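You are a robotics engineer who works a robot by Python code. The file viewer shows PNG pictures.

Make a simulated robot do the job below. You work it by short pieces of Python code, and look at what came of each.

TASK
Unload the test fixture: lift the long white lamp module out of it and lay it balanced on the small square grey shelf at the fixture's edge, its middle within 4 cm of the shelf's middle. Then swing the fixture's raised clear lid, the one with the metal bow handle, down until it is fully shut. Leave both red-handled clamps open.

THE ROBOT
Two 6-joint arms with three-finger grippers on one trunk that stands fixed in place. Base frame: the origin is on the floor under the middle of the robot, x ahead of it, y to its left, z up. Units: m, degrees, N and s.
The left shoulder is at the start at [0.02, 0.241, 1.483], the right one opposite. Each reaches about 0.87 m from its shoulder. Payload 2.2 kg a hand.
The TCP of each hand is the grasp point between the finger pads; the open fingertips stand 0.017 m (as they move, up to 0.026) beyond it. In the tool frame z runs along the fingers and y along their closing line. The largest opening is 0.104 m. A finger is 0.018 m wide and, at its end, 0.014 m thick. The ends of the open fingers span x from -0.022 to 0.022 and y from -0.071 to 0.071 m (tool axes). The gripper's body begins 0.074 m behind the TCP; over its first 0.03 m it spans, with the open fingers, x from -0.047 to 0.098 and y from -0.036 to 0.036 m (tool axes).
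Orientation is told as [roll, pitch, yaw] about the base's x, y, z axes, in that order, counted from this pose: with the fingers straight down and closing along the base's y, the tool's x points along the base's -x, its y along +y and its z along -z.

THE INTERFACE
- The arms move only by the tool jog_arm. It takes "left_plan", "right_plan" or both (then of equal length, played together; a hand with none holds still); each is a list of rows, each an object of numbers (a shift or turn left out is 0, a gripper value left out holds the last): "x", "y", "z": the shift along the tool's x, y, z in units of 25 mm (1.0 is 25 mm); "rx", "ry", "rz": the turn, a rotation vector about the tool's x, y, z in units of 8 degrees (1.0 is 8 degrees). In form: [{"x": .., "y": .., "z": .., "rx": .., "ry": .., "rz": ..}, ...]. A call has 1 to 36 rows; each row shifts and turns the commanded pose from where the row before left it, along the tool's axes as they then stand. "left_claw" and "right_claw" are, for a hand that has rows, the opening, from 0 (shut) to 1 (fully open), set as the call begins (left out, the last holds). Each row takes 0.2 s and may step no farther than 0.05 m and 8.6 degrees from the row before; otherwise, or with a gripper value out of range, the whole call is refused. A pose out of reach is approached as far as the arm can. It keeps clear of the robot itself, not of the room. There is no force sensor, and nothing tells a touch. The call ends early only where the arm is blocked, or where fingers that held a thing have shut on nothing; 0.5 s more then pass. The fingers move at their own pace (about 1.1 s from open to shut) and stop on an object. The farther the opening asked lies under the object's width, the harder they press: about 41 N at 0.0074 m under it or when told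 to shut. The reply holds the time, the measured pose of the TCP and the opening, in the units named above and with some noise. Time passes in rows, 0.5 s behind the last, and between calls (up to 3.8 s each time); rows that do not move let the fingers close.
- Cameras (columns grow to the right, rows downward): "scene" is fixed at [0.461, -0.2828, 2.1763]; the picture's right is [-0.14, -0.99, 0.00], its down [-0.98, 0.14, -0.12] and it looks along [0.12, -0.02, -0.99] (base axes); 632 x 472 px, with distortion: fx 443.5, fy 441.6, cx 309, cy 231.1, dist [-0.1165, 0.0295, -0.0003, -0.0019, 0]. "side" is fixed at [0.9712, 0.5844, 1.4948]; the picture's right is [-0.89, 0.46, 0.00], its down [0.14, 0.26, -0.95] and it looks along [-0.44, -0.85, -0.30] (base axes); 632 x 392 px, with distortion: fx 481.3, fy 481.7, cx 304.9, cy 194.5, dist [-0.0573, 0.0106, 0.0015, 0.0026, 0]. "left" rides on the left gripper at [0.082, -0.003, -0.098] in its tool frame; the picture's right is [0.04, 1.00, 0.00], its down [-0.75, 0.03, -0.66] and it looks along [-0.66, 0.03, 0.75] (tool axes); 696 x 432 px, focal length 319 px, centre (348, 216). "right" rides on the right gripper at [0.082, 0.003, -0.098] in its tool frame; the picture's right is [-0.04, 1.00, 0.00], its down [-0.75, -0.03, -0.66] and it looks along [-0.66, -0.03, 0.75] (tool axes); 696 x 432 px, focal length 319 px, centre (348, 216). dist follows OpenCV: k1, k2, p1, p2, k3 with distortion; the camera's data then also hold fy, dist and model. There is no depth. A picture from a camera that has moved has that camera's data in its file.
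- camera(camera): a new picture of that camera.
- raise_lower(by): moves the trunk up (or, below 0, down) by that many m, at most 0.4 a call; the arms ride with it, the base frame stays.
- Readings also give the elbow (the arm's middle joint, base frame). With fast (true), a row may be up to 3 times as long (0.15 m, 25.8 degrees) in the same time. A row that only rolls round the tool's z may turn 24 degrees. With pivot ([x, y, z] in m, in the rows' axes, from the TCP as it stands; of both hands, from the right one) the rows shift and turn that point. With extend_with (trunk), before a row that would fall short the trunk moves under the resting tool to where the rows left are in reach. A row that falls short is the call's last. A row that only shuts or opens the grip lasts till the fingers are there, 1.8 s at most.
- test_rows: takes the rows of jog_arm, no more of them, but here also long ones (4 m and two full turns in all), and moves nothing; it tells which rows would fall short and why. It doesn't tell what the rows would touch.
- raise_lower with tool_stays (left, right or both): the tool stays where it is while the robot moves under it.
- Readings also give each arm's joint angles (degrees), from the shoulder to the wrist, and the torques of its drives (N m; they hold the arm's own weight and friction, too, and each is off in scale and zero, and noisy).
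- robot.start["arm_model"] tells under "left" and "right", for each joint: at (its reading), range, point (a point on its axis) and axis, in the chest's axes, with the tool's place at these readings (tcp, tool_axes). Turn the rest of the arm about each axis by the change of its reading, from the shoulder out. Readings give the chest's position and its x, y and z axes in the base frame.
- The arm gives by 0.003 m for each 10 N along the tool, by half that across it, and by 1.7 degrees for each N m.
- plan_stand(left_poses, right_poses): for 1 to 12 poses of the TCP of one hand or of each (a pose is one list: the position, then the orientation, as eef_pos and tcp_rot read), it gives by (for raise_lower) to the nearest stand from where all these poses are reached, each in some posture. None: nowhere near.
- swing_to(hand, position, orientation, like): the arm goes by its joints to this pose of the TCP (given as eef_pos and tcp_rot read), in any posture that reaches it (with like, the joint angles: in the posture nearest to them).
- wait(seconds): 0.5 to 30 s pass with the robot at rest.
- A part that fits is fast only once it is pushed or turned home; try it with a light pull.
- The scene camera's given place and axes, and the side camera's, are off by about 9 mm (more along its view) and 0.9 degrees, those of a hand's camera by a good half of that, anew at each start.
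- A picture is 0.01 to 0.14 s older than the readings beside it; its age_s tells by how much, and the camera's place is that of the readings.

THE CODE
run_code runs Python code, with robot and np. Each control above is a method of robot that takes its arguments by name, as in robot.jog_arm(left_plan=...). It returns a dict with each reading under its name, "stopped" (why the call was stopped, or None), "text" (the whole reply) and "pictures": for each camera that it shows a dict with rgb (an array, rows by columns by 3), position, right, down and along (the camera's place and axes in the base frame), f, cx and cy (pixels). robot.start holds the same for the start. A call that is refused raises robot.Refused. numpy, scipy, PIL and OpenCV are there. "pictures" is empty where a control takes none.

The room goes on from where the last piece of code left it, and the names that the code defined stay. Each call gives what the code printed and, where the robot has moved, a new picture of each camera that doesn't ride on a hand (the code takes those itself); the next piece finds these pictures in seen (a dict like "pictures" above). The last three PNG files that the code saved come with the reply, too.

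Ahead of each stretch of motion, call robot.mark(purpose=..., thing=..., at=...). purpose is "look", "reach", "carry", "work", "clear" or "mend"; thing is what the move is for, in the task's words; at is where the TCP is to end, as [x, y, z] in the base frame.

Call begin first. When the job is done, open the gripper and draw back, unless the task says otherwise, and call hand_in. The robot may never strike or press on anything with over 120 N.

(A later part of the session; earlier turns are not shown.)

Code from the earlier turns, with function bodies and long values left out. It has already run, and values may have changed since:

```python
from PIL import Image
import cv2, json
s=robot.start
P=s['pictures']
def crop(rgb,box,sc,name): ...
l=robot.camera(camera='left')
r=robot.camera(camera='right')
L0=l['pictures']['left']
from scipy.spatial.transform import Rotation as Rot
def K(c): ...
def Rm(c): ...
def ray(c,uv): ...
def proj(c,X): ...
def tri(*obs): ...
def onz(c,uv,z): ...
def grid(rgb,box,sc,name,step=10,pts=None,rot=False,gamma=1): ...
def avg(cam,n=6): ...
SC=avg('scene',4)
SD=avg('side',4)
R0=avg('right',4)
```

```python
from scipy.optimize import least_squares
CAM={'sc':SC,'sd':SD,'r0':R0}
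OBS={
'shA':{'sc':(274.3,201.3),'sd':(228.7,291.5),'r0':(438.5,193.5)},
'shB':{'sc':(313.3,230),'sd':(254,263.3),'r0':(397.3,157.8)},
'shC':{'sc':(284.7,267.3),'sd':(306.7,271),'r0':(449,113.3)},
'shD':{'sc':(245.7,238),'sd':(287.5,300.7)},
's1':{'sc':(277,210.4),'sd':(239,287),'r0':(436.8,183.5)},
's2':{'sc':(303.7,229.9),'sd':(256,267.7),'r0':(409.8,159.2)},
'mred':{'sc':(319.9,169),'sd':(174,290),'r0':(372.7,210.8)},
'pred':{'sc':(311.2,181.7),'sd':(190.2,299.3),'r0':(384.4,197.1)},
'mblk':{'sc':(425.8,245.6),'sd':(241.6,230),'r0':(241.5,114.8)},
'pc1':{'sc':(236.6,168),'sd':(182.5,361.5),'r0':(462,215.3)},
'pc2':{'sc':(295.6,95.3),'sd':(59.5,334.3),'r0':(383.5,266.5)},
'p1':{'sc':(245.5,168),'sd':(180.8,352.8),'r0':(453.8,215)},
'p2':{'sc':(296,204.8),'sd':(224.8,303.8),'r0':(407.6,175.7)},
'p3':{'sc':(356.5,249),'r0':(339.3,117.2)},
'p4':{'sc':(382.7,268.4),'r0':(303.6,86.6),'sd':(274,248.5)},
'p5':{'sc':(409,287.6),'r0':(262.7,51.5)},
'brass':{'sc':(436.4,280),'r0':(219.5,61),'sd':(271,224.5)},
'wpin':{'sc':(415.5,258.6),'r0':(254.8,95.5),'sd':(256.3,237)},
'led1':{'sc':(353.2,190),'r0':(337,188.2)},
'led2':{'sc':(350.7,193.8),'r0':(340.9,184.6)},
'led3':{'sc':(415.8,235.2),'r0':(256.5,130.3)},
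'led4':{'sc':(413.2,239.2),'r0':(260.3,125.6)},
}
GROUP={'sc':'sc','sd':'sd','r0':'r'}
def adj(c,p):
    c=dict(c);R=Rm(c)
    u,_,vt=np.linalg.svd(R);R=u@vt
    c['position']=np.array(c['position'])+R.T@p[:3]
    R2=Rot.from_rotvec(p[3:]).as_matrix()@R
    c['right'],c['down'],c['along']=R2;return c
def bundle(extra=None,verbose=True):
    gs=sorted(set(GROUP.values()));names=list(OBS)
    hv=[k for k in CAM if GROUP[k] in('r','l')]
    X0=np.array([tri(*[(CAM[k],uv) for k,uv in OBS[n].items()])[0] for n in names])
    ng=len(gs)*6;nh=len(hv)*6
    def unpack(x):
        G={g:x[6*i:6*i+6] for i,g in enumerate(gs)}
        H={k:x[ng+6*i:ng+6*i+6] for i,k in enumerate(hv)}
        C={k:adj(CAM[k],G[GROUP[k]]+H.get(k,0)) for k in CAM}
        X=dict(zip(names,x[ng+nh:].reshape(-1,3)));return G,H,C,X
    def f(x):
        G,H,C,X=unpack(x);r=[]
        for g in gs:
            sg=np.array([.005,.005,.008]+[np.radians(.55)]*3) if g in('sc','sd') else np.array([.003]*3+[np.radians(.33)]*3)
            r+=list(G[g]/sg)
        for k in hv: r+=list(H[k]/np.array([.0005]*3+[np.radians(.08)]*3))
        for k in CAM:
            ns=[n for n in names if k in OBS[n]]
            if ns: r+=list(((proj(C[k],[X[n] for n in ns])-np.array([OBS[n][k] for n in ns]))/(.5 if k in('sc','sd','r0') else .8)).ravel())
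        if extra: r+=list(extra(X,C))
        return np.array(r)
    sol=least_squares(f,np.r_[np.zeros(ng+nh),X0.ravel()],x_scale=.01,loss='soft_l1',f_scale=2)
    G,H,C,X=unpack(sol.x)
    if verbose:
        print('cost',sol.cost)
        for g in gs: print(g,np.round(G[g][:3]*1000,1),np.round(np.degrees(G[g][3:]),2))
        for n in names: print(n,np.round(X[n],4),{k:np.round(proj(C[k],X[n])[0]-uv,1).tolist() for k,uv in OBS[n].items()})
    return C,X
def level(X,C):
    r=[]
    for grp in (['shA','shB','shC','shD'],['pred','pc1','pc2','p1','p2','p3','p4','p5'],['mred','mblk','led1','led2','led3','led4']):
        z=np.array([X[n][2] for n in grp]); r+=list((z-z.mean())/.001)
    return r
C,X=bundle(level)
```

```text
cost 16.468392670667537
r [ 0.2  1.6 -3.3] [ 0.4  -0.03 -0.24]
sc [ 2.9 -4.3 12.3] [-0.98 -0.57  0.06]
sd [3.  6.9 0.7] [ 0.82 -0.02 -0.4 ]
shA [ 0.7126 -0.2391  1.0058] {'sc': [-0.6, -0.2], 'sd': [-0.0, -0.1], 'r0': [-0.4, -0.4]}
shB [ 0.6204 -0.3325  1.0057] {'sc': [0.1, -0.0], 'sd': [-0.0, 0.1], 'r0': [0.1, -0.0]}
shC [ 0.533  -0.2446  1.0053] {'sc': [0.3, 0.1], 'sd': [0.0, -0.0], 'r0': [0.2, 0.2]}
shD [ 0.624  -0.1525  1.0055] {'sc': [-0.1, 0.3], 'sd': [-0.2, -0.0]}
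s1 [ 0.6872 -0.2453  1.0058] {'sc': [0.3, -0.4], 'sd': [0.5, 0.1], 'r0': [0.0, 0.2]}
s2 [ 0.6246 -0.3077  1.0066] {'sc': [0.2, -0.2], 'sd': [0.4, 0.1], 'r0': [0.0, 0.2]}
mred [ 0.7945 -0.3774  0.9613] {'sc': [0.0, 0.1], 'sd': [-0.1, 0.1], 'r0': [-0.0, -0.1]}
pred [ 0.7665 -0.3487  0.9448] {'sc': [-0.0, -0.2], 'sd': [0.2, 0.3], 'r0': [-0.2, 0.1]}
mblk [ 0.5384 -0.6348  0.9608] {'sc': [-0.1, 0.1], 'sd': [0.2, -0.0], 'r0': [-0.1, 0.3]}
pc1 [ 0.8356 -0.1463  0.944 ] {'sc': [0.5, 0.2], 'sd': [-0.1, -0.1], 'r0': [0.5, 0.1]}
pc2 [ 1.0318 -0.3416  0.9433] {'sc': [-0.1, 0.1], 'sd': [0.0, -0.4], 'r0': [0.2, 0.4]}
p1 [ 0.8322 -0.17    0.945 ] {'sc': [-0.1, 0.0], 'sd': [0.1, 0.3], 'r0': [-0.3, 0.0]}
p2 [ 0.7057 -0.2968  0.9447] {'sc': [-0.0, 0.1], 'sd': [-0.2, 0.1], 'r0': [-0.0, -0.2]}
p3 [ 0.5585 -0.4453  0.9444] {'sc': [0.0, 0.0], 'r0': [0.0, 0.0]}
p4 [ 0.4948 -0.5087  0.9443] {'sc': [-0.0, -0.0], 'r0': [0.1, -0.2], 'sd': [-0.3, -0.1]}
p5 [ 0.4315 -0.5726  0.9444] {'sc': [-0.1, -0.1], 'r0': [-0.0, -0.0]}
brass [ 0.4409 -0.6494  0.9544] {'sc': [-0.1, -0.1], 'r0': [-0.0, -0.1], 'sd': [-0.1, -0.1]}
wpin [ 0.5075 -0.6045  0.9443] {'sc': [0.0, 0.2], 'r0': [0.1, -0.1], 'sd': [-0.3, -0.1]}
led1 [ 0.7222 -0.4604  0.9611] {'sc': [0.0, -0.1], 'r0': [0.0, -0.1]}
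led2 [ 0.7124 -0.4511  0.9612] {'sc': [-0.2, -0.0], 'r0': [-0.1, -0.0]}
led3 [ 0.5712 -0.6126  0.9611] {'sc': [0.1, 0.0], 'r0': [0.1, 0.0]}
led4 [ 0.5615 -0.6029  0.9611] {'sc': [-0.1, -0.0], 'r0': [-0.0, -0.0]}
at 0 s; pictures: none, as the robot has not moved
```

```python
def setframe():
    global U,V,O,FM
    U=X['p1']-X['p5'];U[2]=0;U/=np.linalg.norm(U);V=np.array([U[1],-U[0],0])
    O=(X['mred']+X['mblk'])/2;O[2]=0;FM=np.array([U,V,[0,0,1]])
    print('ang',np.degrees(np.arctan2(U[1],U[0])),O)
setframe()
def F(p): return np.round(FM@(np.array(p)-O),4)
def W(a,d,z): return O+a*U+d*V+np.array([0,0,z])
for n in X: print(n,F(X[n]))
def T(name,**o):
    p,e=tri(*[(C[k],uv) for k,uv in o.items()]);print(name,F(p),np.round(p,3),e);return p
print('module top corners')
for uv in [(322.3,160.2),(312.5,173),(433.3,240.5),(424,254)]: print(F(onz(C['sc'],uv,.961)))
for uv in [(162,291.7),(181,294.3),(251.3,231),(238,227.5)]: print('sd',F(onz(C['sd'],uv,.961)))
print('tabs')
T('tabL1',sc=(298.3,164),r0=(395.3,214.5),sd=(169.5,310))
T('tabL2',sc=(307.6,151.8),r0=(383,224.5))
T('tabR1',sc=(437.5,264.8),r0=(221.5,82.8),sd=(257.3,227.7))
print(F(onz(C['sc'],(446.3,252.8),.948)))
T('handle L corner',sc=(393.5,160),sd=(174.5,175.5),r0=(292,264))
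T('handle R corner',sc=(443,194),sd=(202.5,162))
T('handle L base',sd=(173.7,189),r0=(293.5,252))
T('lid top L back',sc=(338.7,118),sd=(127.6,209),r0=(354,291.5))
T('lid top R back',sc=(462,205.3),sd=(207,169.5))
T('block TL outer',sc=(327.5,133.7),sd=(146.5,214.7),r0=(368.3,279))
T('block TL inner',sc=(333.5,137.7),sd=(151.5,211.5),r0=(362.7,275.3))
T('block BL outer',sc=(330,143),sd=(144.7,264.3),r0=(360.5,244))
T('block TR outer',sc=(450.3,221.3),sd=(223.3,171))
T('block BR outer',sc=(440.7,222),sd=(219.5,209.7),r0=(224,156))
T('clamp R tip',sc=(474,277),r0=(156,66.5),sd=(261,202))
T('clamp L tip',sc=(275.5,133.5),r0=(413.5,248.5),sd=(130,311))
```

```text
ang 45.13684757121923 [ 0.66643982 -0.50609688  0.        ]
shA [ 0.2218 -0.1557  1.0058]
shB [ 0.0906 -0.1551  1.0057]
shC [ 0.0912 -0.279   1.0053]
shD [ 0.2207 -0.2795  1.0055]
s1 [ 0.1995 -0.1692  1.0058]
s2 [ 0.1111 -0.1696  1.0066]
mred [0.1816 0.     0.9613]
pred [ 0.1821 -0.0401  0.9448]
mblk [-0.1816 -0.      0.9608]
pc1 [ 0.3743 -0.1339  0.944 ]
pc2 [0.3743 0.1429 0.9433]
p1 [ 0.3551 -0.1196  0.945 ]
p2 [ 0.176  -0.1198  0.9447]
p3 [-0.033  -0.1194  0.9444]
p4 [-0.1229 -0.1198  0.9443]
p5 [-0.2128 -0.1196  0.9444]
brass [-0.2607 -0.0588  0.9544]
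wpin [-0.1818 -0.0432  0.9443]
led1 [0.0717 0.0072 0.9611]
led2 [ 0.0714 -0.0062  0.9612]
led3 [-0.1427  0.0076  0.9611]
led4 [-0.1427 -0.0061  0.9611]
module top corners
[0.1916 0.025  0.961 ]
[ 0.1915 -0.0215  0.961 ]
[-0.1904  0.0248  0.961 ]
[-0.1907 -0.0218  0.961 ]
sd [0.1953 0.0217 0.961 ]
sd [ 0.1926 -0.0245  0.961 ]
sd [-0.1818 -0.0295  0.961 ]
sd [-0.1953  0.0185  0.961 ]
tabs
tabL1 [ 0.2403 -0.023   0.9498] [ 0.82 -0.32  0.95] [array([-0.1,  0.5]), array([-0. ,  0.1]), array([-0.6, -0. ])]
tabL2 [0.2418 0.0221 0.9501] [ 0.853 -0.35   0.95 ] [array([-0.3,  0.1]), array([-0.3,  0.1])]
tabR1 [-0.2409 -0.0221  0.9472] [ 0.481 -0.661  0.947] [array([-0.4,  0.3]), array([-0.5,  0.2]), array([-0.2,  0. ])]
[-0.2423  0.0218  0.948 ]
handle L corner [0.0264 0.0704 1.1746] [ 0.735 -0.537  1.175] [array([ 1.1, -0.4]), array([0.5, 0.3]), array([1.2, 0.2])]
handle R corner [-0.1112  0.0714  1.1747] [ 0.639 -0.635  1.175] [array([ 0., -0.]), array([0., 0.])]
handle L base [0.0263 0.0771 1.1406] [ 0.74  -0.542  1.141] [array([0.1, 0.1]), array([-0.1,  0.2])]
lid top L back [0.1947 0.0851 1.147 ] [ 0.864 -0.428  1.147] [array([0.2, 0.2]), array([-0.1,  0.1]), array([0.2, 0.1])]
lid top R back [-0.1687  0.091   1.1375] [ 0.612 -0.69   1.137] [array([ 0.1, -0.3]), array([0.3, 0.1])]
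block TL outer [0.1942 0.0394 1.1391] [ 0.831 -0.396  1.139] [array([ 0.3, -0. ]), array([-0.2, -0.1]), array([ 0.4, -0.2])]
block TL inner [0.1765 0.039  1.1397] [ 0.819 -0.409  1.14 ] [array([0.2, 0.2]), array([-0.1,  0.1]), array([0.2, 0.1])]
block BL outer [0.1946 0.0595 1.0223] [ 0.846 -0.41   1.022] [array([-0.1,  0.1]), array([-0.3, -0.3]), array([ 0. , -0.3])]
block TR outer [-0.1676  0.0406  1.1372] [ 0.577 -0.654  1.137] [array([ 0., -0.]), array([0., 0.])]
block BR outer [-0.1677  0.0608  1.0218] [ 0.591 -0.668  1.022] [array([-0.3,  0. ]), array([-0.2, -0.1]), array([-0.3, -0.2])]
clamp R tip [-3.306e-01  4.000e-04  9.966e-01] [ 0.434 -0.741  0.997] [array([-0.1,  0. ]), array([-0. , -0.2]), array([-0.1, -0.1])]
clamp L tip [3.320e-01 6.000e-04 9.955e-01] [ 0.901 -0.271  0.996] [array([1. , 0.6]), array([0.8, 0.8]), array([-0.3,  0.7])]
at 0 s; pictures: none, as the robot has not moved
```

```python
R00=np.diag([-1.,1,-1])
def rpy2R(r): return Rot.from_euler('xyz',r,degrees=True).as_matrix()@R00
def R2rpy(R): return Rot.from_matrix(R@R00.T).as_euler('xyz',degrees=True)
def rotv(ax,deg): return Rot.from_rotvec(np.array(ax)*np.radians(deg)).as_matrix()
def Rg(sign,phi,th):
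    # closing along sign*V ; phi leans the wrist to -a ; th leans the wrist to -d
    z=np.array([0,0,-1.]);y=sign*V;x=np.cross(y,z);R=np.c_[x,y,z]
    R=rotv(np.cross(z,U),phi)@R
    return rotv(np.cross(z,V),th)@R
for sign in (1,-1):
  for phi,th in [(0,0),(0,5),(0,10),(0,15),(15,0),(15,5),(25,5),(30,0),(45,0)]:
    R=Rg(sign,phi,th);p=W(0,0,.968)
    try:
        r=robot.plan_stand(right_poses=[list(p)+list(R2rpy(R))])
        print(sign,phi,th,np.round(R2rpy(R),1),'camdir a',round(R[:,0]@U,2),r['text'])
    except robot.Refused as e: print(sign,phi,th,'ref',e)
grid(SD['rgb'],(380,100,560,392),4,'a.png',20)
grid(SC['rgb'],(0,210,130,340),7,'b.png',10)
grid(SC['rgb'],(330,300,500,440),7,'c.png',10)
```

```text
1 0 0 [   0.     0.  -134.9] camdir a 1.0 by: None
1 0 5 [   5.     0.  -134.9] camdir a 1.0 by: None
1 0 10 [  10.     0.  -134.9] camdir a 1.0 by: None
1 0 15 [  15.     0.  -134.9] camdir a 1.0 by: -0.4
1 15 0 [   0.    15.  -134.9] camdir a 0.97 by: None
1 15 5 [   5.2   14.9 -133.5] camdir a 0.97 by: None
1 25 5 [   5.5   24.9 -132.5] camdir a 0.91 by: -0.4
1 30 0 [   0.    30.  -134.9] camdir a 0.87 by: None
1 45 0 [  -0.    45.  -134.9] camdir a 0.71 by: -0.5
-1 0 0 [ 0.   0.  45.1] camdir a -1.0 by: None
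-1 0 5 [-5.   0.  45.1] camdir a -1.0 by: None
-1 0 10 [-10.    0.   45.1] camdir a -1.0 by: None
-1 0 15 [-15.    0.   45.1] camdir a -1.0 by: -0.4
-1 15 0 [ -0.  -15.   45.1] camdir a -0.97 by: None
-1 15 5 [ -5.2 -14.9  46.5] camdir a -0.97 by: None
-1 25 5 [ -5.5 -24.9  47.5] camdir a -0.91 by: -0.4
-1 30 0 [  0.  -30.   45.1] camdir a -0.87 by: None
-1 45 0 [  0.  -45.   45.1] camdir a -0.71 by: -0.5
at 0 s; pictures: scene, side, a.png, b.png, c.png
```

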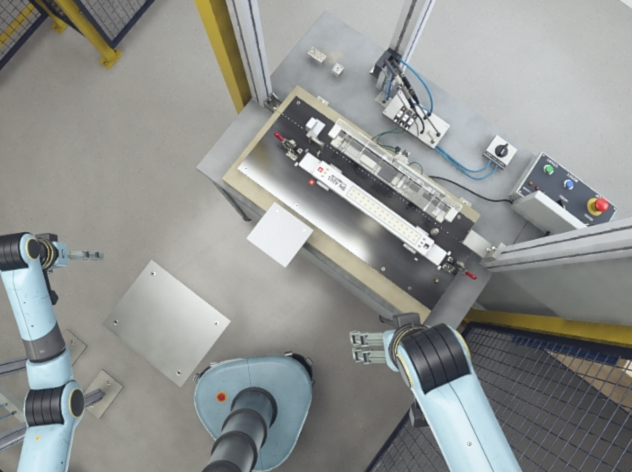

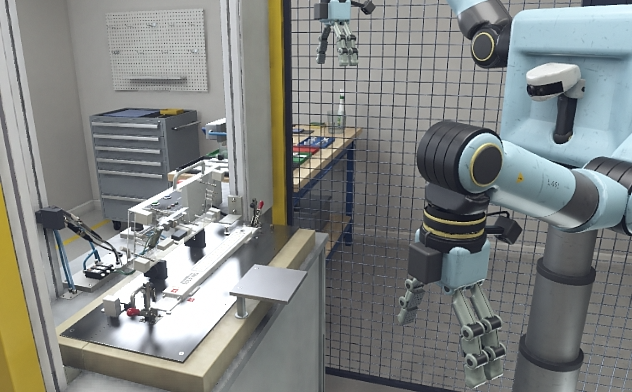

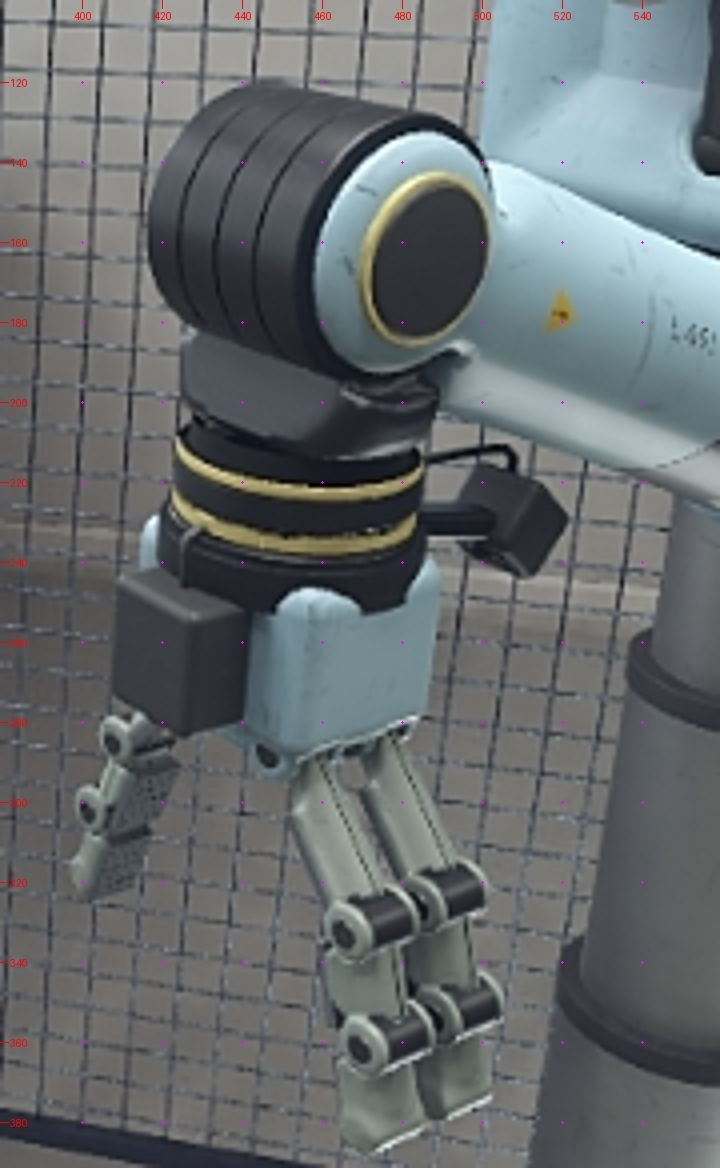

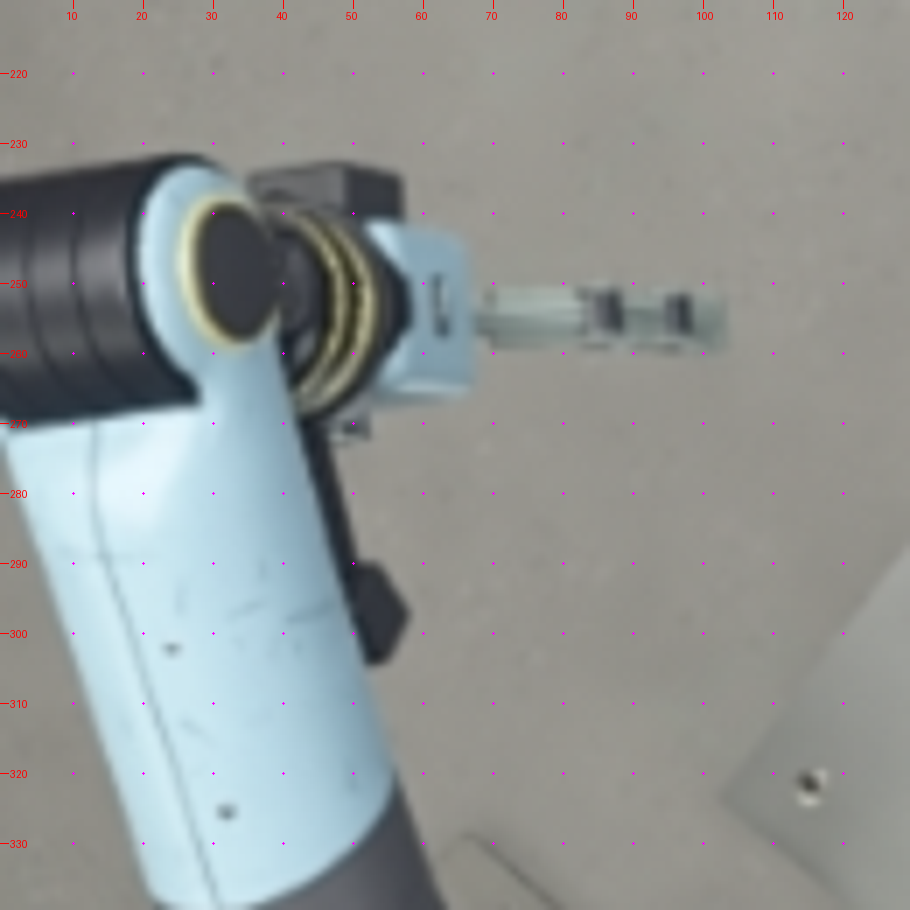

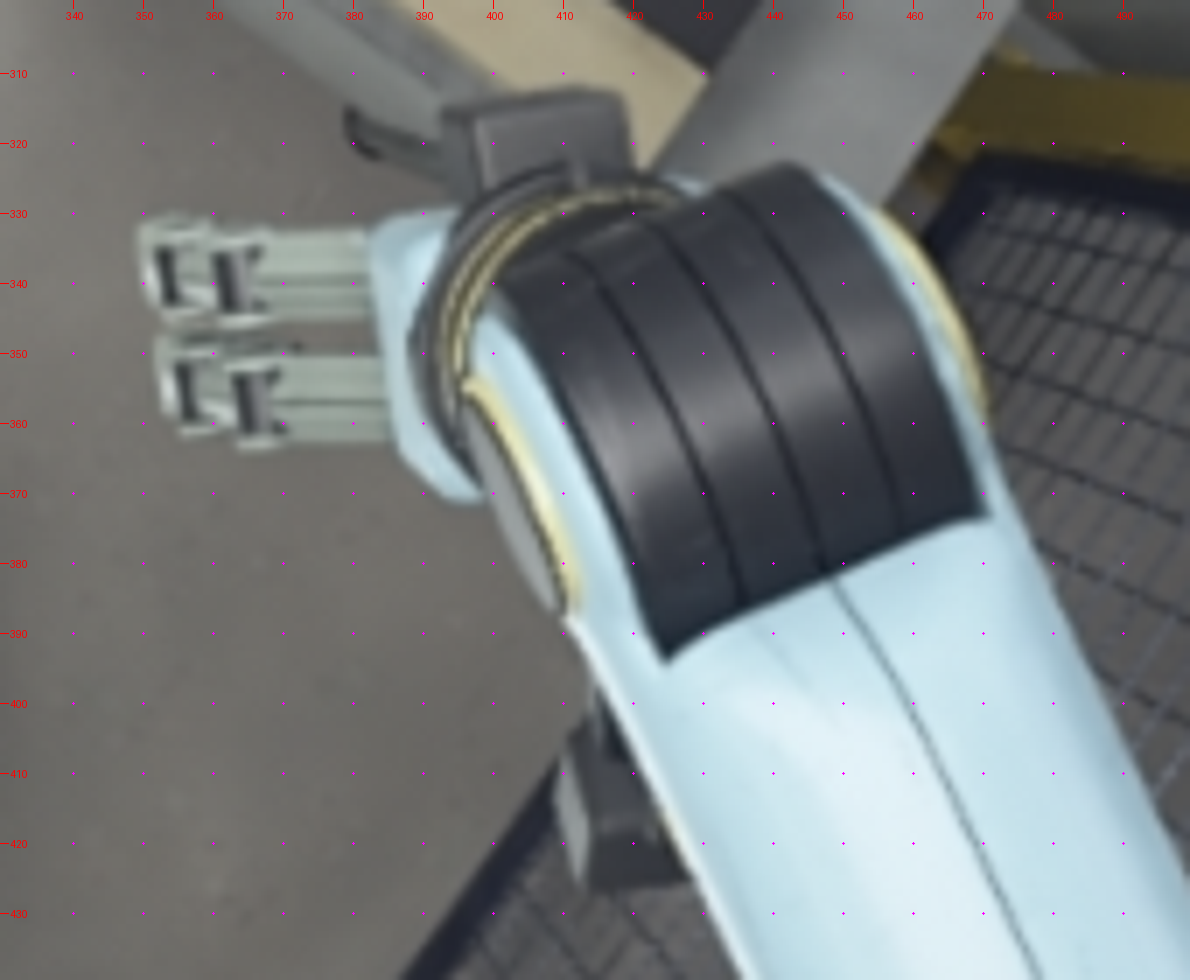

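```python
AM=s['arm_model']['right']
q0=np.array(AM['at']);PT=np.array(AM['point']);AX=np.array(AM['axis']);RG=np.array(AM['range'])
CH0=np.array(s['chest position'])
def fk(q,ch=CH0):
    R=np.eye(3);t=np.zeros(3);pts=[]
    for i in range(7):
        pts.append(R@PT[i]+t+ch)
        if i==2: continue
        Ri=rotv(AX[i]/np.linalg.norm(AX[i]),q[i]-q0[i]);ti=PT[i]-Ri@PT[i]
        t=R@ti+t;R=R@Ri
    return R@np.array(AM['tcp'])+t+ch,R@np.array(AM['tool_axes']).T,np.array(pts)
IDX=[0,1,3,4,5,6]
def ik(p,R,seed,ch=CH0):
    def f(x):
        q=np.zeros(7);q[IDX]=x;a,b,_=fk(q,ch)
        return np.r_[(a-p)*10,Rot.from_matrix(b@R.T).as_rotvec()]
    so=least_squares(f,np.clip(np.array(seed,float)[IDX],RG[IDX,0]+.01,RG[IDX,1]-.01),bounds=(RG[IDX,0],RG[IDX,1]))
    q=np.zeros(7);q[IDX]=so.x;return q,np.linalg.norm(so.fun)
def allik(p,R,ch=CH0,n=25):
    rs=np.random.RandomState(0);out=[]
    for i in range(n):
        q,e=ik(p,R,RG[:,0]+rs.rand(7)*(RG[:,1]-RG[:,0]),ch)
        if e<2e-3 and not any(np.abs(q-o).max()<2 for o in out): out.append(q)
    return [np.round(o,1) for o in out]
low=CH0+[0,0,-.3]
print('grasp',allik(W(-.005,0,.968),Rg(1,20,5),low))
print('shelf',allik(W(.15,-.217,1.03),Rg(1,20,0),low))
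print('handle',allik(W(-.045,.065,1.185),Rg(1,0,45),low))
print('shut',allik(W(-.045,-.10,.995),Rg(1,0,40),low))
print('hover high',allik(W(-.02,-.04,1.37),Rg(1,20,5)))
print('start',allik(np.array(s['right_eef_pos']),R00))
# does the shoulder go forward as the trunk sinks?
Rh=rotv([0,1,0],-90)@R00
for z in (1.48,1.28,1.18,1.08,.9):
    print(z,[(dx,robot.plan_stand(right_poses=[[.0208+.212+dx,-.241,z]+[0,-89.9,0]])['by']) for dx in (.64,.655,.66,.665,.68)])
grid(SC['rgb'],(350,200,632,472),4,'a.png',20)
grid(SD['rgb'],(200,0,420,260),5,'b.png',20)
```

```text
grasp [array([  73.6,   28.9,    0. ,   27.3, -154.7,   91.4,  -70. ]), array([ 73.6,  28.9,   0. ,  27.3,  25.3, -91.3, 110. ])]
shelf []
handle [array([ 78.8,  24.8,   0. ,  51.2, -10.9, -88.6, 108.3])]
shut [array([  36. ,   24.9,    0. ,  101.4,   -2.2, -106. ,  124.5])]
hover high [array([  70.4,   31.3,    0. ,   52.5, -149.8,  111.6,  -60.1]), array([  70.4,   31.2,    0. ,   52.4,   30.1, -111.5,  119.9])]
start [array([  -2.1,  137.9,    0. ,  109.4,  -44.2,   73.7, -166.6]), array([ -2.1, 137.9,   0. , 109.4, 135.7, -73.7,  13.4])]
1.48 [(0.64, None), (0.655, None), (0.66, None), (0.665, None), (0.68, None)]
1.28 [(0.64, None), (0.655, None), (0.66, None), (0.665, None), (0.68, None)]
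1.18 [(0.64, -0.4), (0.655, -0.4), (0.66, None), (0.665, None), (0.68, None)]
1.08 [(0.64, -0.5), (0.655, -0.5), (0.66, -0.5), (0.665, -0.5), (0.68, -0.6)]
0.9 [(0.64, -0.6), (0.655, -0.6), (0.66, -0.6), (0.665, -0.6), (0.68, -0.6)]
at 0 s; pictures: scene, side, a.png, b.png
```

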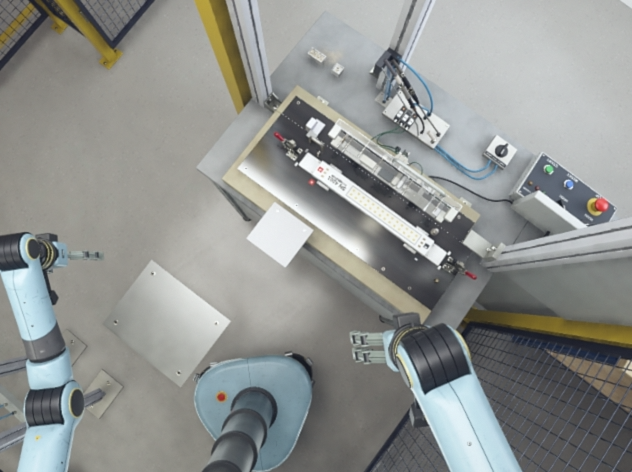

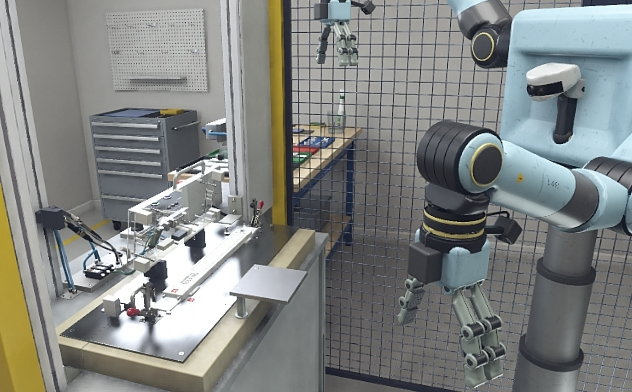

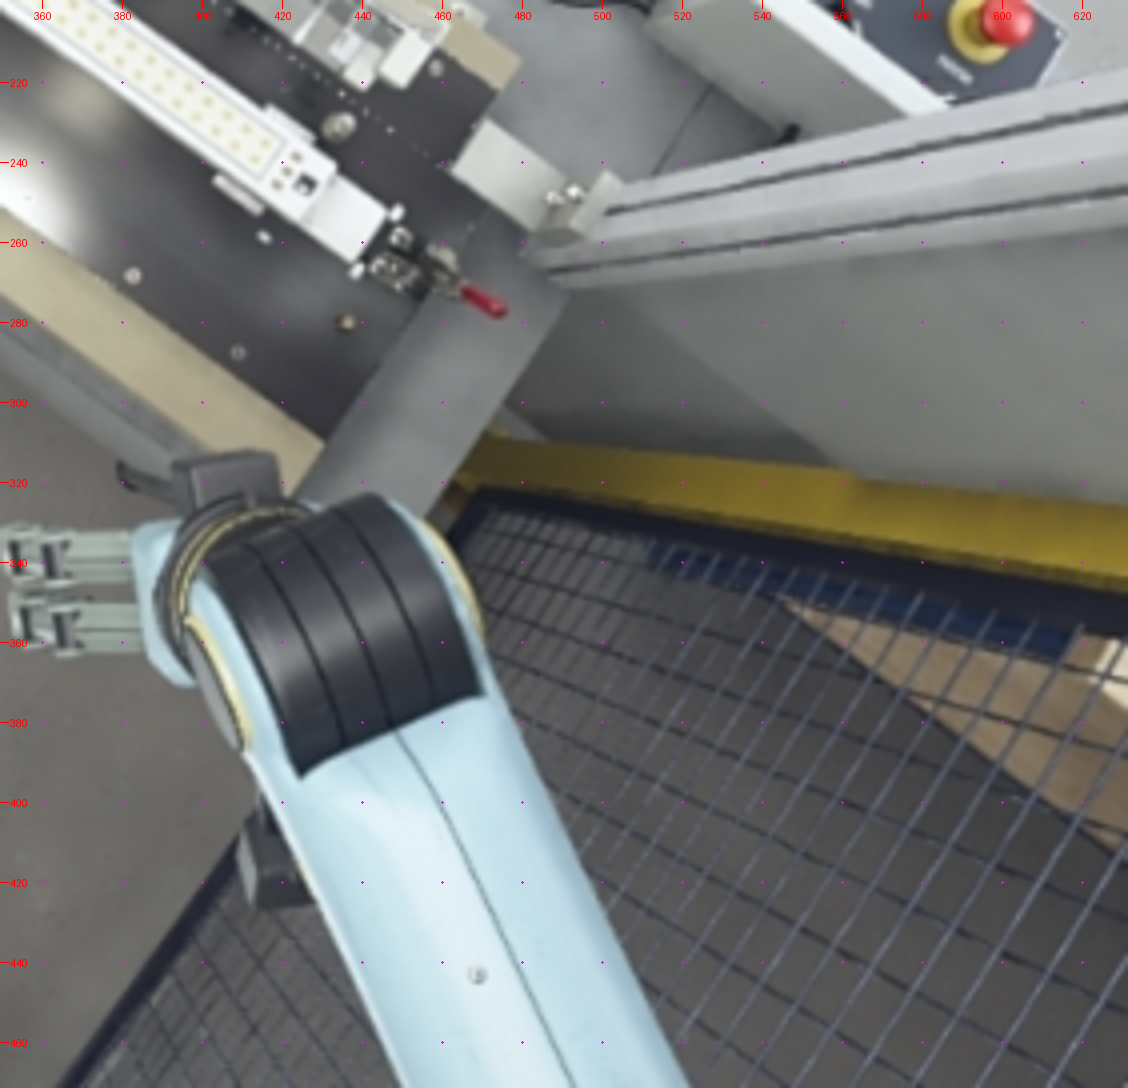

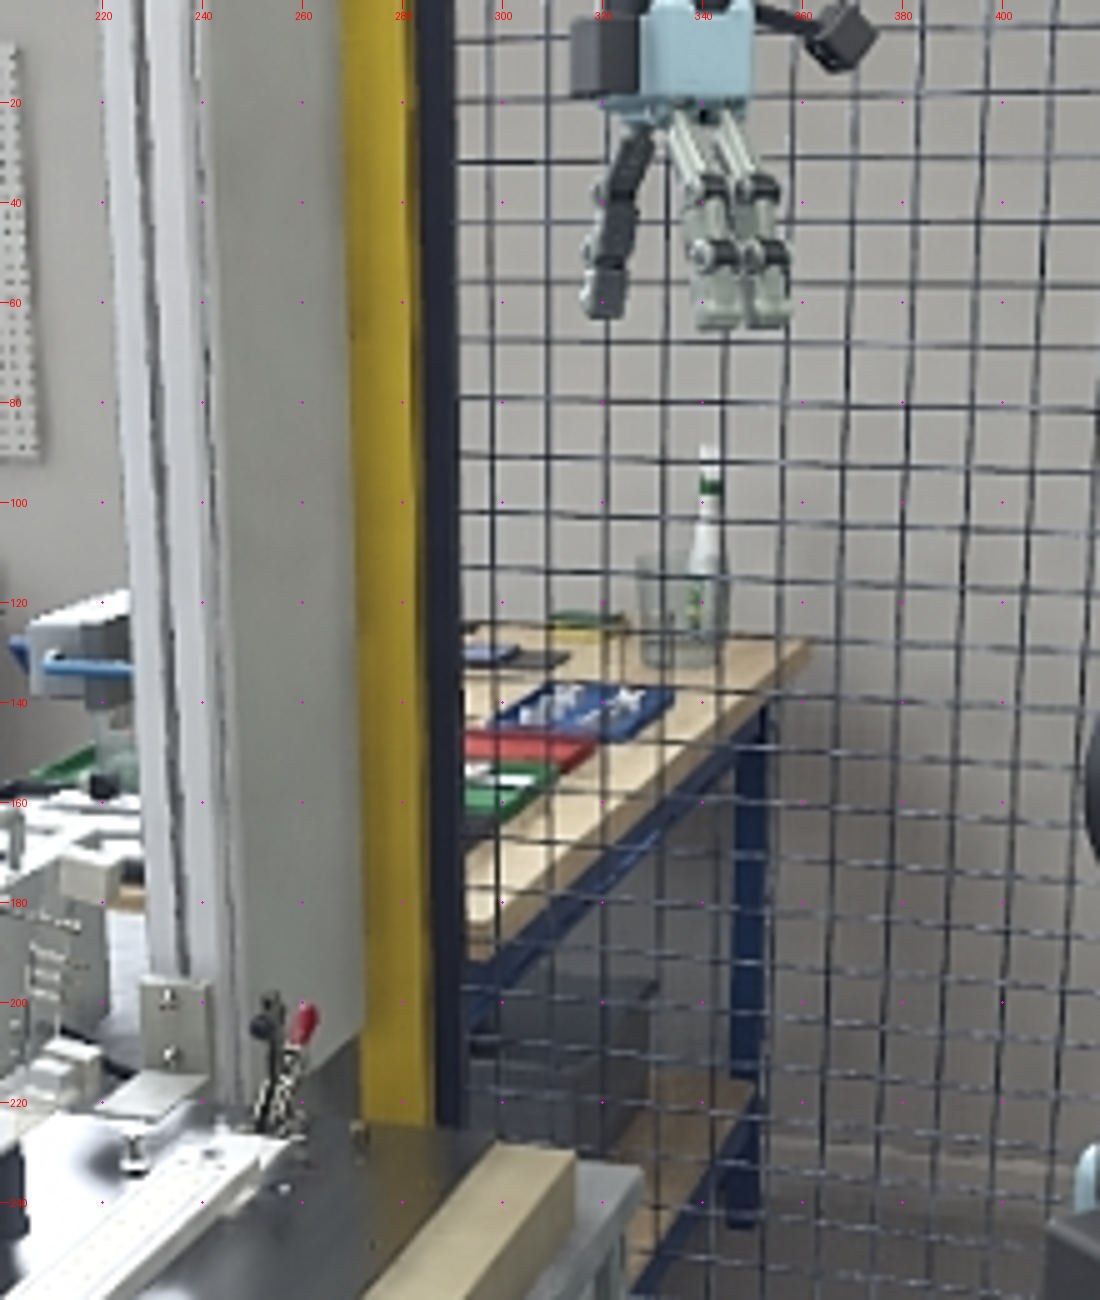

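```python
print('post',onz(C['sc'],(483,262),.9),onz(C['sc'],(492,272),.9),'fence',onz(C['sc'],(468,322),.1),onz(C['sc'],(365,470),.1))
for z in (1.48,1.28,1.18,1.08,.98):
    print(z,[(dx,robot.plan_stand(right_poses=[[.0208+.212+dx,-.261,z]+[0,-89.9,0]])['by']) for dx in (.58,.60,.61,.62,.63,.64,.65,.66,.67,.68,.70,.72,.75)])
r=robot.test_rows(left_plan=[{'x':-.2}]*16)
print(r['text'])
```

```text
post [ 0.46977035 -0.81361422  0.9       ] [ 0.43680599 -0.83518191  0.9       ] fence [ 0.20474815 -1.02271483  0.1       ] [-0.38522949 -0.44128669  0.1       ]
1.48 [(0.58, 0.0), (0.6, 0.0), (0.61, 0.0), (0.62, 0.0), (0.63, None), (0.64, None), (0.65, None), (0.66, None), (0.67, None), (0.68, None), (0.7, None), (0.72, None), (0.75, None)]
1.28 [(0.58, -0.2), (0.6, -0.2), (0.61, -0.2), (0.62, -0.2), (0.63, -0.2), (0.64, None), (0.65, None), (0.66, None), (0.67, None), (0.68, None), (0.7, None), (0.72, None), (0.75, None)]
1.18 [(0.58, -0.4), (0.6, -0.4), (0.61, -0.4), (0.62, -0.4), (0.63, -0.4), (0.64, -0.4), (0.65, -0.4), (0.66, None), (0.67, None), (0.68, None), (0.7, None), (0.72, None), (0.75, None)]
1.08 [(0.58, -0.5), (0.6, -0.5), (0.61, -0.5), (0.62, -0.5), (0.63, -0.5), (0.64, -0.5), (0.65, -0.5), (0.66, -0.5), (0.67, -0.5), (0.68, -0.6), (0.7, None), (0.72, None), (0.75, None)]
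0.98 [(0.58, -0.5), (0.6, -0.6), (0.61, -0.6), (0.62, -0.6), (0.63, -0.6), (0.64, -0.6), (0.65, -0.6), (0.66, -0.6), (0.67, -0.6), (0.68, -0.6), (0.7, -0.6), (0.72, None), (0.75, None)]
left hand would fall short: row 13, 14, 15, 16 (row 13: the arm is stretched; short by 0.003 m and 0.0 degrees; no clear posture reaches the last pose from here; it does with the tool turned by [0.0, -30.0, 0.0] degrees about the base axes; with extend_with the robot looks for a place from which the rows are in reach)
at 0 s; pictures: scene, side
```

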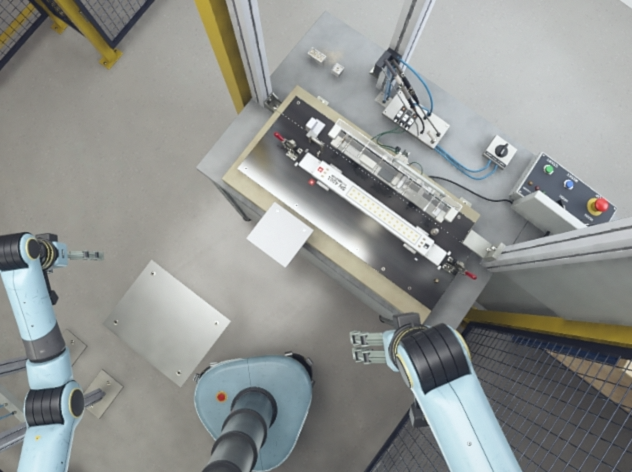

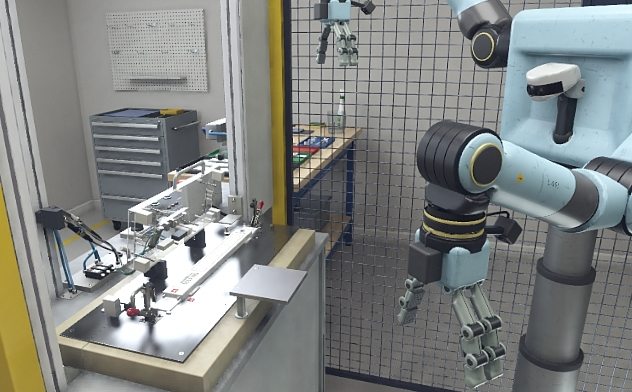

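```python
T('rod TL tip',sc=(357.5,157),sd=(166,212.5),r0=(335,246.5))
T('rod TL root',sd=(149,209),r0=(320,264.5))
T('rod TR tip',sc=(423.5,210),sd=(216,184.7),r0=(237,190))
T('rod TR tip b',sc=(423.5,210),sd=(216,184.7),r0=(250,170))
T('rod BL tip',sc=(341.5,152),sd=(154,260.3),r0=(348,233))
T('rod B2 tip',sc=(373,172.5),sd=(178,243.7),r0=(315,212))
T('rod B3 tip',sc=(402,194),sd=(198,224.3),r0=(279,192))
for k,uv in [('sc',(357.5,157)),('sc',(373,172.5)),('sc',(402,194)),('sc',(423.5,210))]:
    print([F(onz(C[k],uv,z)) for z in (1.04,1.08,1.13)])
for th,d,z in [(25,-.08,1.5),(30,-.08,1.5),(35,-.08,1.5),(25,-.04,1.48),(20,-.04,1.47),(30,-.05,1.5)]:
    p=W(0,d,z);R=Rg(-1,5,th);sol=allik(p,R,n=12)
    print(th,d,z,sol)
    for q in sol:
        if q[5]<0:
            path=np.array([fk(q0+(q-q0)*t)[0] for t in np.linspace(0,1,9)]);print(np.round(path,2).tolist())
```

```text
rod TL tip [0.1042 0.0468 1.1061] [ 0.773 -0.465  1.106] [array([ 0.7, -0.2]), array([2.4, 2.1]), array([-0.3,  3.1])]
rod TL root [0.1058 0.0963 1.1148] [ 0.809 -0.499  1.115] [array([0.1, 0.1]), array([-0.1,  0.1])]
rod TR tip [-0.1139  0.0366  1.1121] [ 0.612 -0.613  1.112] [array([4.8, 1.2]), array([0.2, 0.6]), array([6.6, 1.9])]
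rod TR tip b [-0.1139  0.0269  1.1005] [ 0.605 -0.606  1.101] [array([1.3, 5.1]), array([3.7, 5. ]), array([-1.9, 14.6])]
rod BL tip [0.1556 0.0614 1.0121] [ 0.82  -0.439  1.012] [array([0.2, 0. ]), array([0.3, 0.3]), array([0.1, 0.4])]
rod B2 tip [0.0548 0.0634 1.0109] [ 0.75  -0.512  1.011] [array([-0.6,  0.7]), array([-0.7, -0.2]), array([-0.5,  0.1])]
rod B3 tip [-0.0414  0.0593  1.0254] [ 0.679 -0.577  1.025] [array([-0.2,  0.2]), array([-0.2, -0.1]), array([-0.1, -0.1])]
[array([0.1109, 0.0667, 1.04  ]), array([0.1075, 0.0538, 1.08  ]), array([0.1032, 0.0376, 1.13  ])]
[array([0.0537, 0.0568, 1.04  ]), array([0.0523, 0.0442, 1.08  ]), array([0.0506, 0.0285, 1.13  ])]
[array([-0.0408,  0.0554,  1.04  ]), array([-0.0388,  0.0429,  1.08  ]), array([-0.0364,  0.0272,  1.13  ])]
[array([-0.1107,  0.0544,  1.04  ]), array([-0.1062,  0.0419,  1.08  ]), array([-0.1006,  0.0263,  1.13  ])]
25 -0.08 1.5 []
30 -0.08 1.5 []
35 -0.08 1.5 []
25 -0.04 1.48 [array([  79.2,   20.7,    0. ,   59.5,   -2.2, -114.6,  -67.1])]
[[0.37, -0.42, 1.46], [0.47, -0.42, 1.54], [0.51, -0.48, 1.67], [0.5, -0.6, 1.77], [0.48, -0.73, 1.77], [0.48, -0.81, 1.68], [0.54, -0.79, 1.57], [0.61, -0.66, 1.49], [0.64, -0.48, 1.48]]
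20 -0.04 1.47 []
30 -0.05 1.5 []
at 0 s; pictures: none, as the robot has not moved
```

```python
def dev(qa,qb):
    P_=np.array([fk(qa+(qb-qa)*t)[0] for t in np.linspace(0,1,21)])
    a,b=P_[0],P_[-1];t=np.clip((P_-a)@(b-a)/((b-a)@(b-a)),0,1)
    return np.round(np.linalg.norm(P_-a-np.outer(t,b-a),axis=1).max(),3),np.round(P_[:,1].min(),2)
for sign in (-1,1):
  for a,th,d,z in [(0,18,-.05,1.39),(0,20,-.05,1.40),(0,15,-.05,1.2),(0,15,-.1,1.1),(-.05,15,-.15,1.1),(-.1,20,-.2,1.1)]:
    p=W(a,d,z);R=Rg(sign,7,th)
    for q in allik(p,R,n=12): print(sign,a,th,d,z,q,dev(q0,q))
```

```text
-1 0 18 -0.05 1.39 [  68.4   23.4    0.    63.9    8.3 -114.3  -62.1] (np.float64(0.417), np.float64(-0.8))
-1 0 20 -0.05 1.4 [  68.5   23.2    0.    65.7    7.2 -114.4  -62.4] (np.float64(0.41), np.float64(-0.79))
-1 0 15 -0.05 1.2 [ 50.   23.9   0.   62.1  14.4 -97.2 -58.6] (np.float64(0.395), np.float64(-0.78))
-1 0 15 -0.1 1.1 [ 35.5  21.4   0.   70.3  14.7 -90.7 -54. ] (np.float64(0.35), np.float64(-0.73))
-1 -0.05 15 -0.15 1.1 [  22.1   27.7    0.    89.4 -157.8   96.   132.4] (np.float64(0.144), np.float64(-0.57))
-1 -0.05 15 -0.15 1.1 [ 22.2  27.7   0.   89.4  22.2 -96.  -47.7] (np.float64(0.293), np.float64(-0.66))
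-1 -0.1 20 -0.2 1.1 [   6.3   36.2    0.   107.7 -153.5   93.   142.1] (np.float64(0.097), np.float64(-0.52))
-1 -0.1 20 -0.2 1.1 [-59.9 143.8   0.  107.7  44.4 -19.5  52.9] (np.float64(0.14), np.float64(-0.44))
-1 -0.1 20 -0.2 1.1 [  6.3  36.2   0.  107.7  26.4 -93.  -37.9] (np.float64(0.228), np.float64(-0.57))
-1 -0.1 20 -0.2 1.1 [ -59.9  143.9    0.   107.7 -135.7   19.5 -127.1] (np.float64(0.1), np.float64(-0.5))
1 0 18 -0.05 1.39 [  68.4   23.4    0.    63.9    8.3 -114.3  117.9] (np.float64(0.417), np.float64(-0.8))
1 0 20 -0.05 1.4 [  68.4   23.3    0.    65.7    7.2 -114.4  117.6] (np.float64(0.41), np.float64(-0.79))
1 0 15 -0.05 1.2 [ 49.9  23.9   0.   62.1  14.4 -97.3 121.4] (np.float64(0.395), np.float64(-0.78))
1 0 15 -0.1 1.1 [ 35.4  21.4   0.   70.3  14.7 -90.7 126. ] (np.float64(0.35), np.float64(-0.73))
1 -0.05 15 -0.15 1.1 [  22.1   27.7    0.    89.4 -157.8   96.   -47.6] (np.float64(0.144), np.float64(-0.57))
1 -0.05 15 -0.15 1.1 [ 22.1  27.7   0.   89.4  22.2 -96.  132.3] (np.float64(0.293), np.float64(-0.66))
1 -0.1 20 -0.2 1.1 [   6.3   36.2    0.   107.7 -153.5   93.   -37.9] (np.float64(0.097), np.float64(-0.52))
1 -0.1 20 -0.2 1.1 [  6.3  36.2   0.  107.7  26.5 -93.  142.1] (np.float64(0.228), np.float64(-0.57))
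at 0 s; pictures: none, as the robot has not moved
```

```python
p=W(0,-.06,1.385);R=Rg(-1,7,25)
q,e=ik(p,R,[65,22,0,70,0,-110,-62]);print(q,e)
robot.mark(purpose='reach',thing='long white lamp module',at=W(0,0,.977).round(3).tolist())
def show(r):
    global ST
    ST=r
    print('t',r['t'],'stopped',r['stopped'],'pos',r['right_eef_pos'],'F',F(r['right_eef_pos']),'rot',r['right_tcp_rot'],'grip',r['right_grip_width'])
    print(' q',r['right_joint angles'],'tq',r['right_joint torques'],'chest',r['chest position'],r['chest axes'][0])
try:
    r=robot.swing_to(hand='right',position=p.tolist(),orientation=R2rpy(R).tolist(),like=q.tolist());print(r['text']);show(r)
except robot.Refused as ex: print('refused',ex)
```

```text
[  61.82568763   23.27885522    0.           75.40573736    6.8143452
 -113.27735815  -60.88452579] 1.387944957009937e-10
t: 5.4
left_eef_pos: [0.6143, 0.241, 1.1674]
left_tcp_rot: [-0.1, 0.0, 0.0]
left_grip_width: 0.104
left_joint angles: [51.5, 0.0, 0.0, 60.2, 0.0, -111.6, 0.0]
left_joint torques: [31.17, 0.35, -2.61, 9.89, -0.46, -0.07, -0.31]
left_elbow: [0.3069, 0.2428, 1.2907]
right_eef_pos: [0.6225, -0.4641, 1.3855]
right_tcp_rot: [-25.1, -6.0, 47.9]
right_grip_width: 0.1039
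right_joint angles: [61.9, 23.1, 0.0, 75.5, 6.5, -113.5, -60.9]
right_joint torques: [20.97, 4.56, 0.46, 5.46, -0.09, 0.61, 0.06]
right_elbow: [0.3127, -0.3748, 1.3615]
trunk travel left (down, up): [-0.675, 0.067]
chest position: [0.0015, 0.0004, 1.4807]
chest axes: [[1.0, 0.0, -0.0015], [0.0, 1.0, 0.0002], [0.0015, -0.0002, 1.0]]
t 5.4 stopped None pos [0.6225, -0.4641, 1.3855] F [-1.2000e-03 -6.0800e-02  1.3855e+00] rot [-25.1, -6.0, 47.9] grip 0.1039
 q [61.9, 23.1, 0.0, 75.5, 6.5, -113.5, -60.9] tq [20.97, 4.56, 0.46, 5.46, -0.09, 0.61, 0.06] chest [0.0015, 0.0004, 1.4807] [1.0, 0.0, -0.0015]
at 5 s; pictures: scene, side
```

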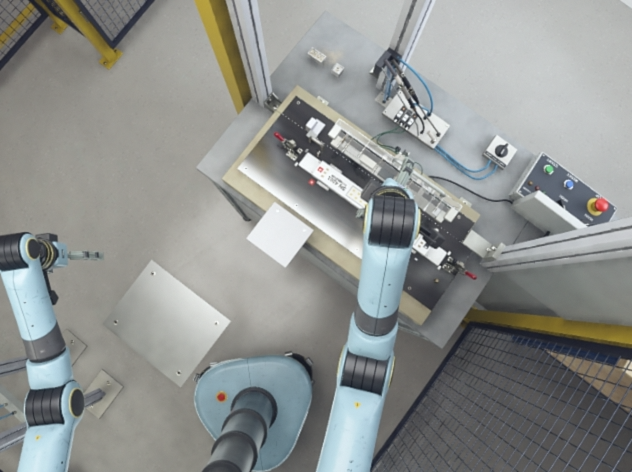

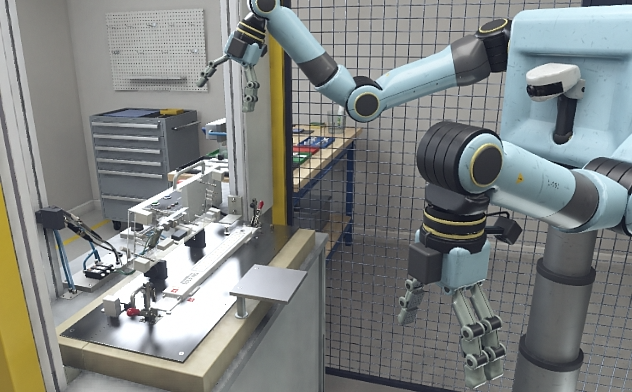

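```python
R1=avg('right',3)
grid(R1['rgb'],(0,0,696,432),2,'a.png',40)
grid(R1['rgb'],(250,0,620,300),4,'b.png',20,gamma=1.5)
```

```text
at 5 s; pictures: a.png, b.png
```

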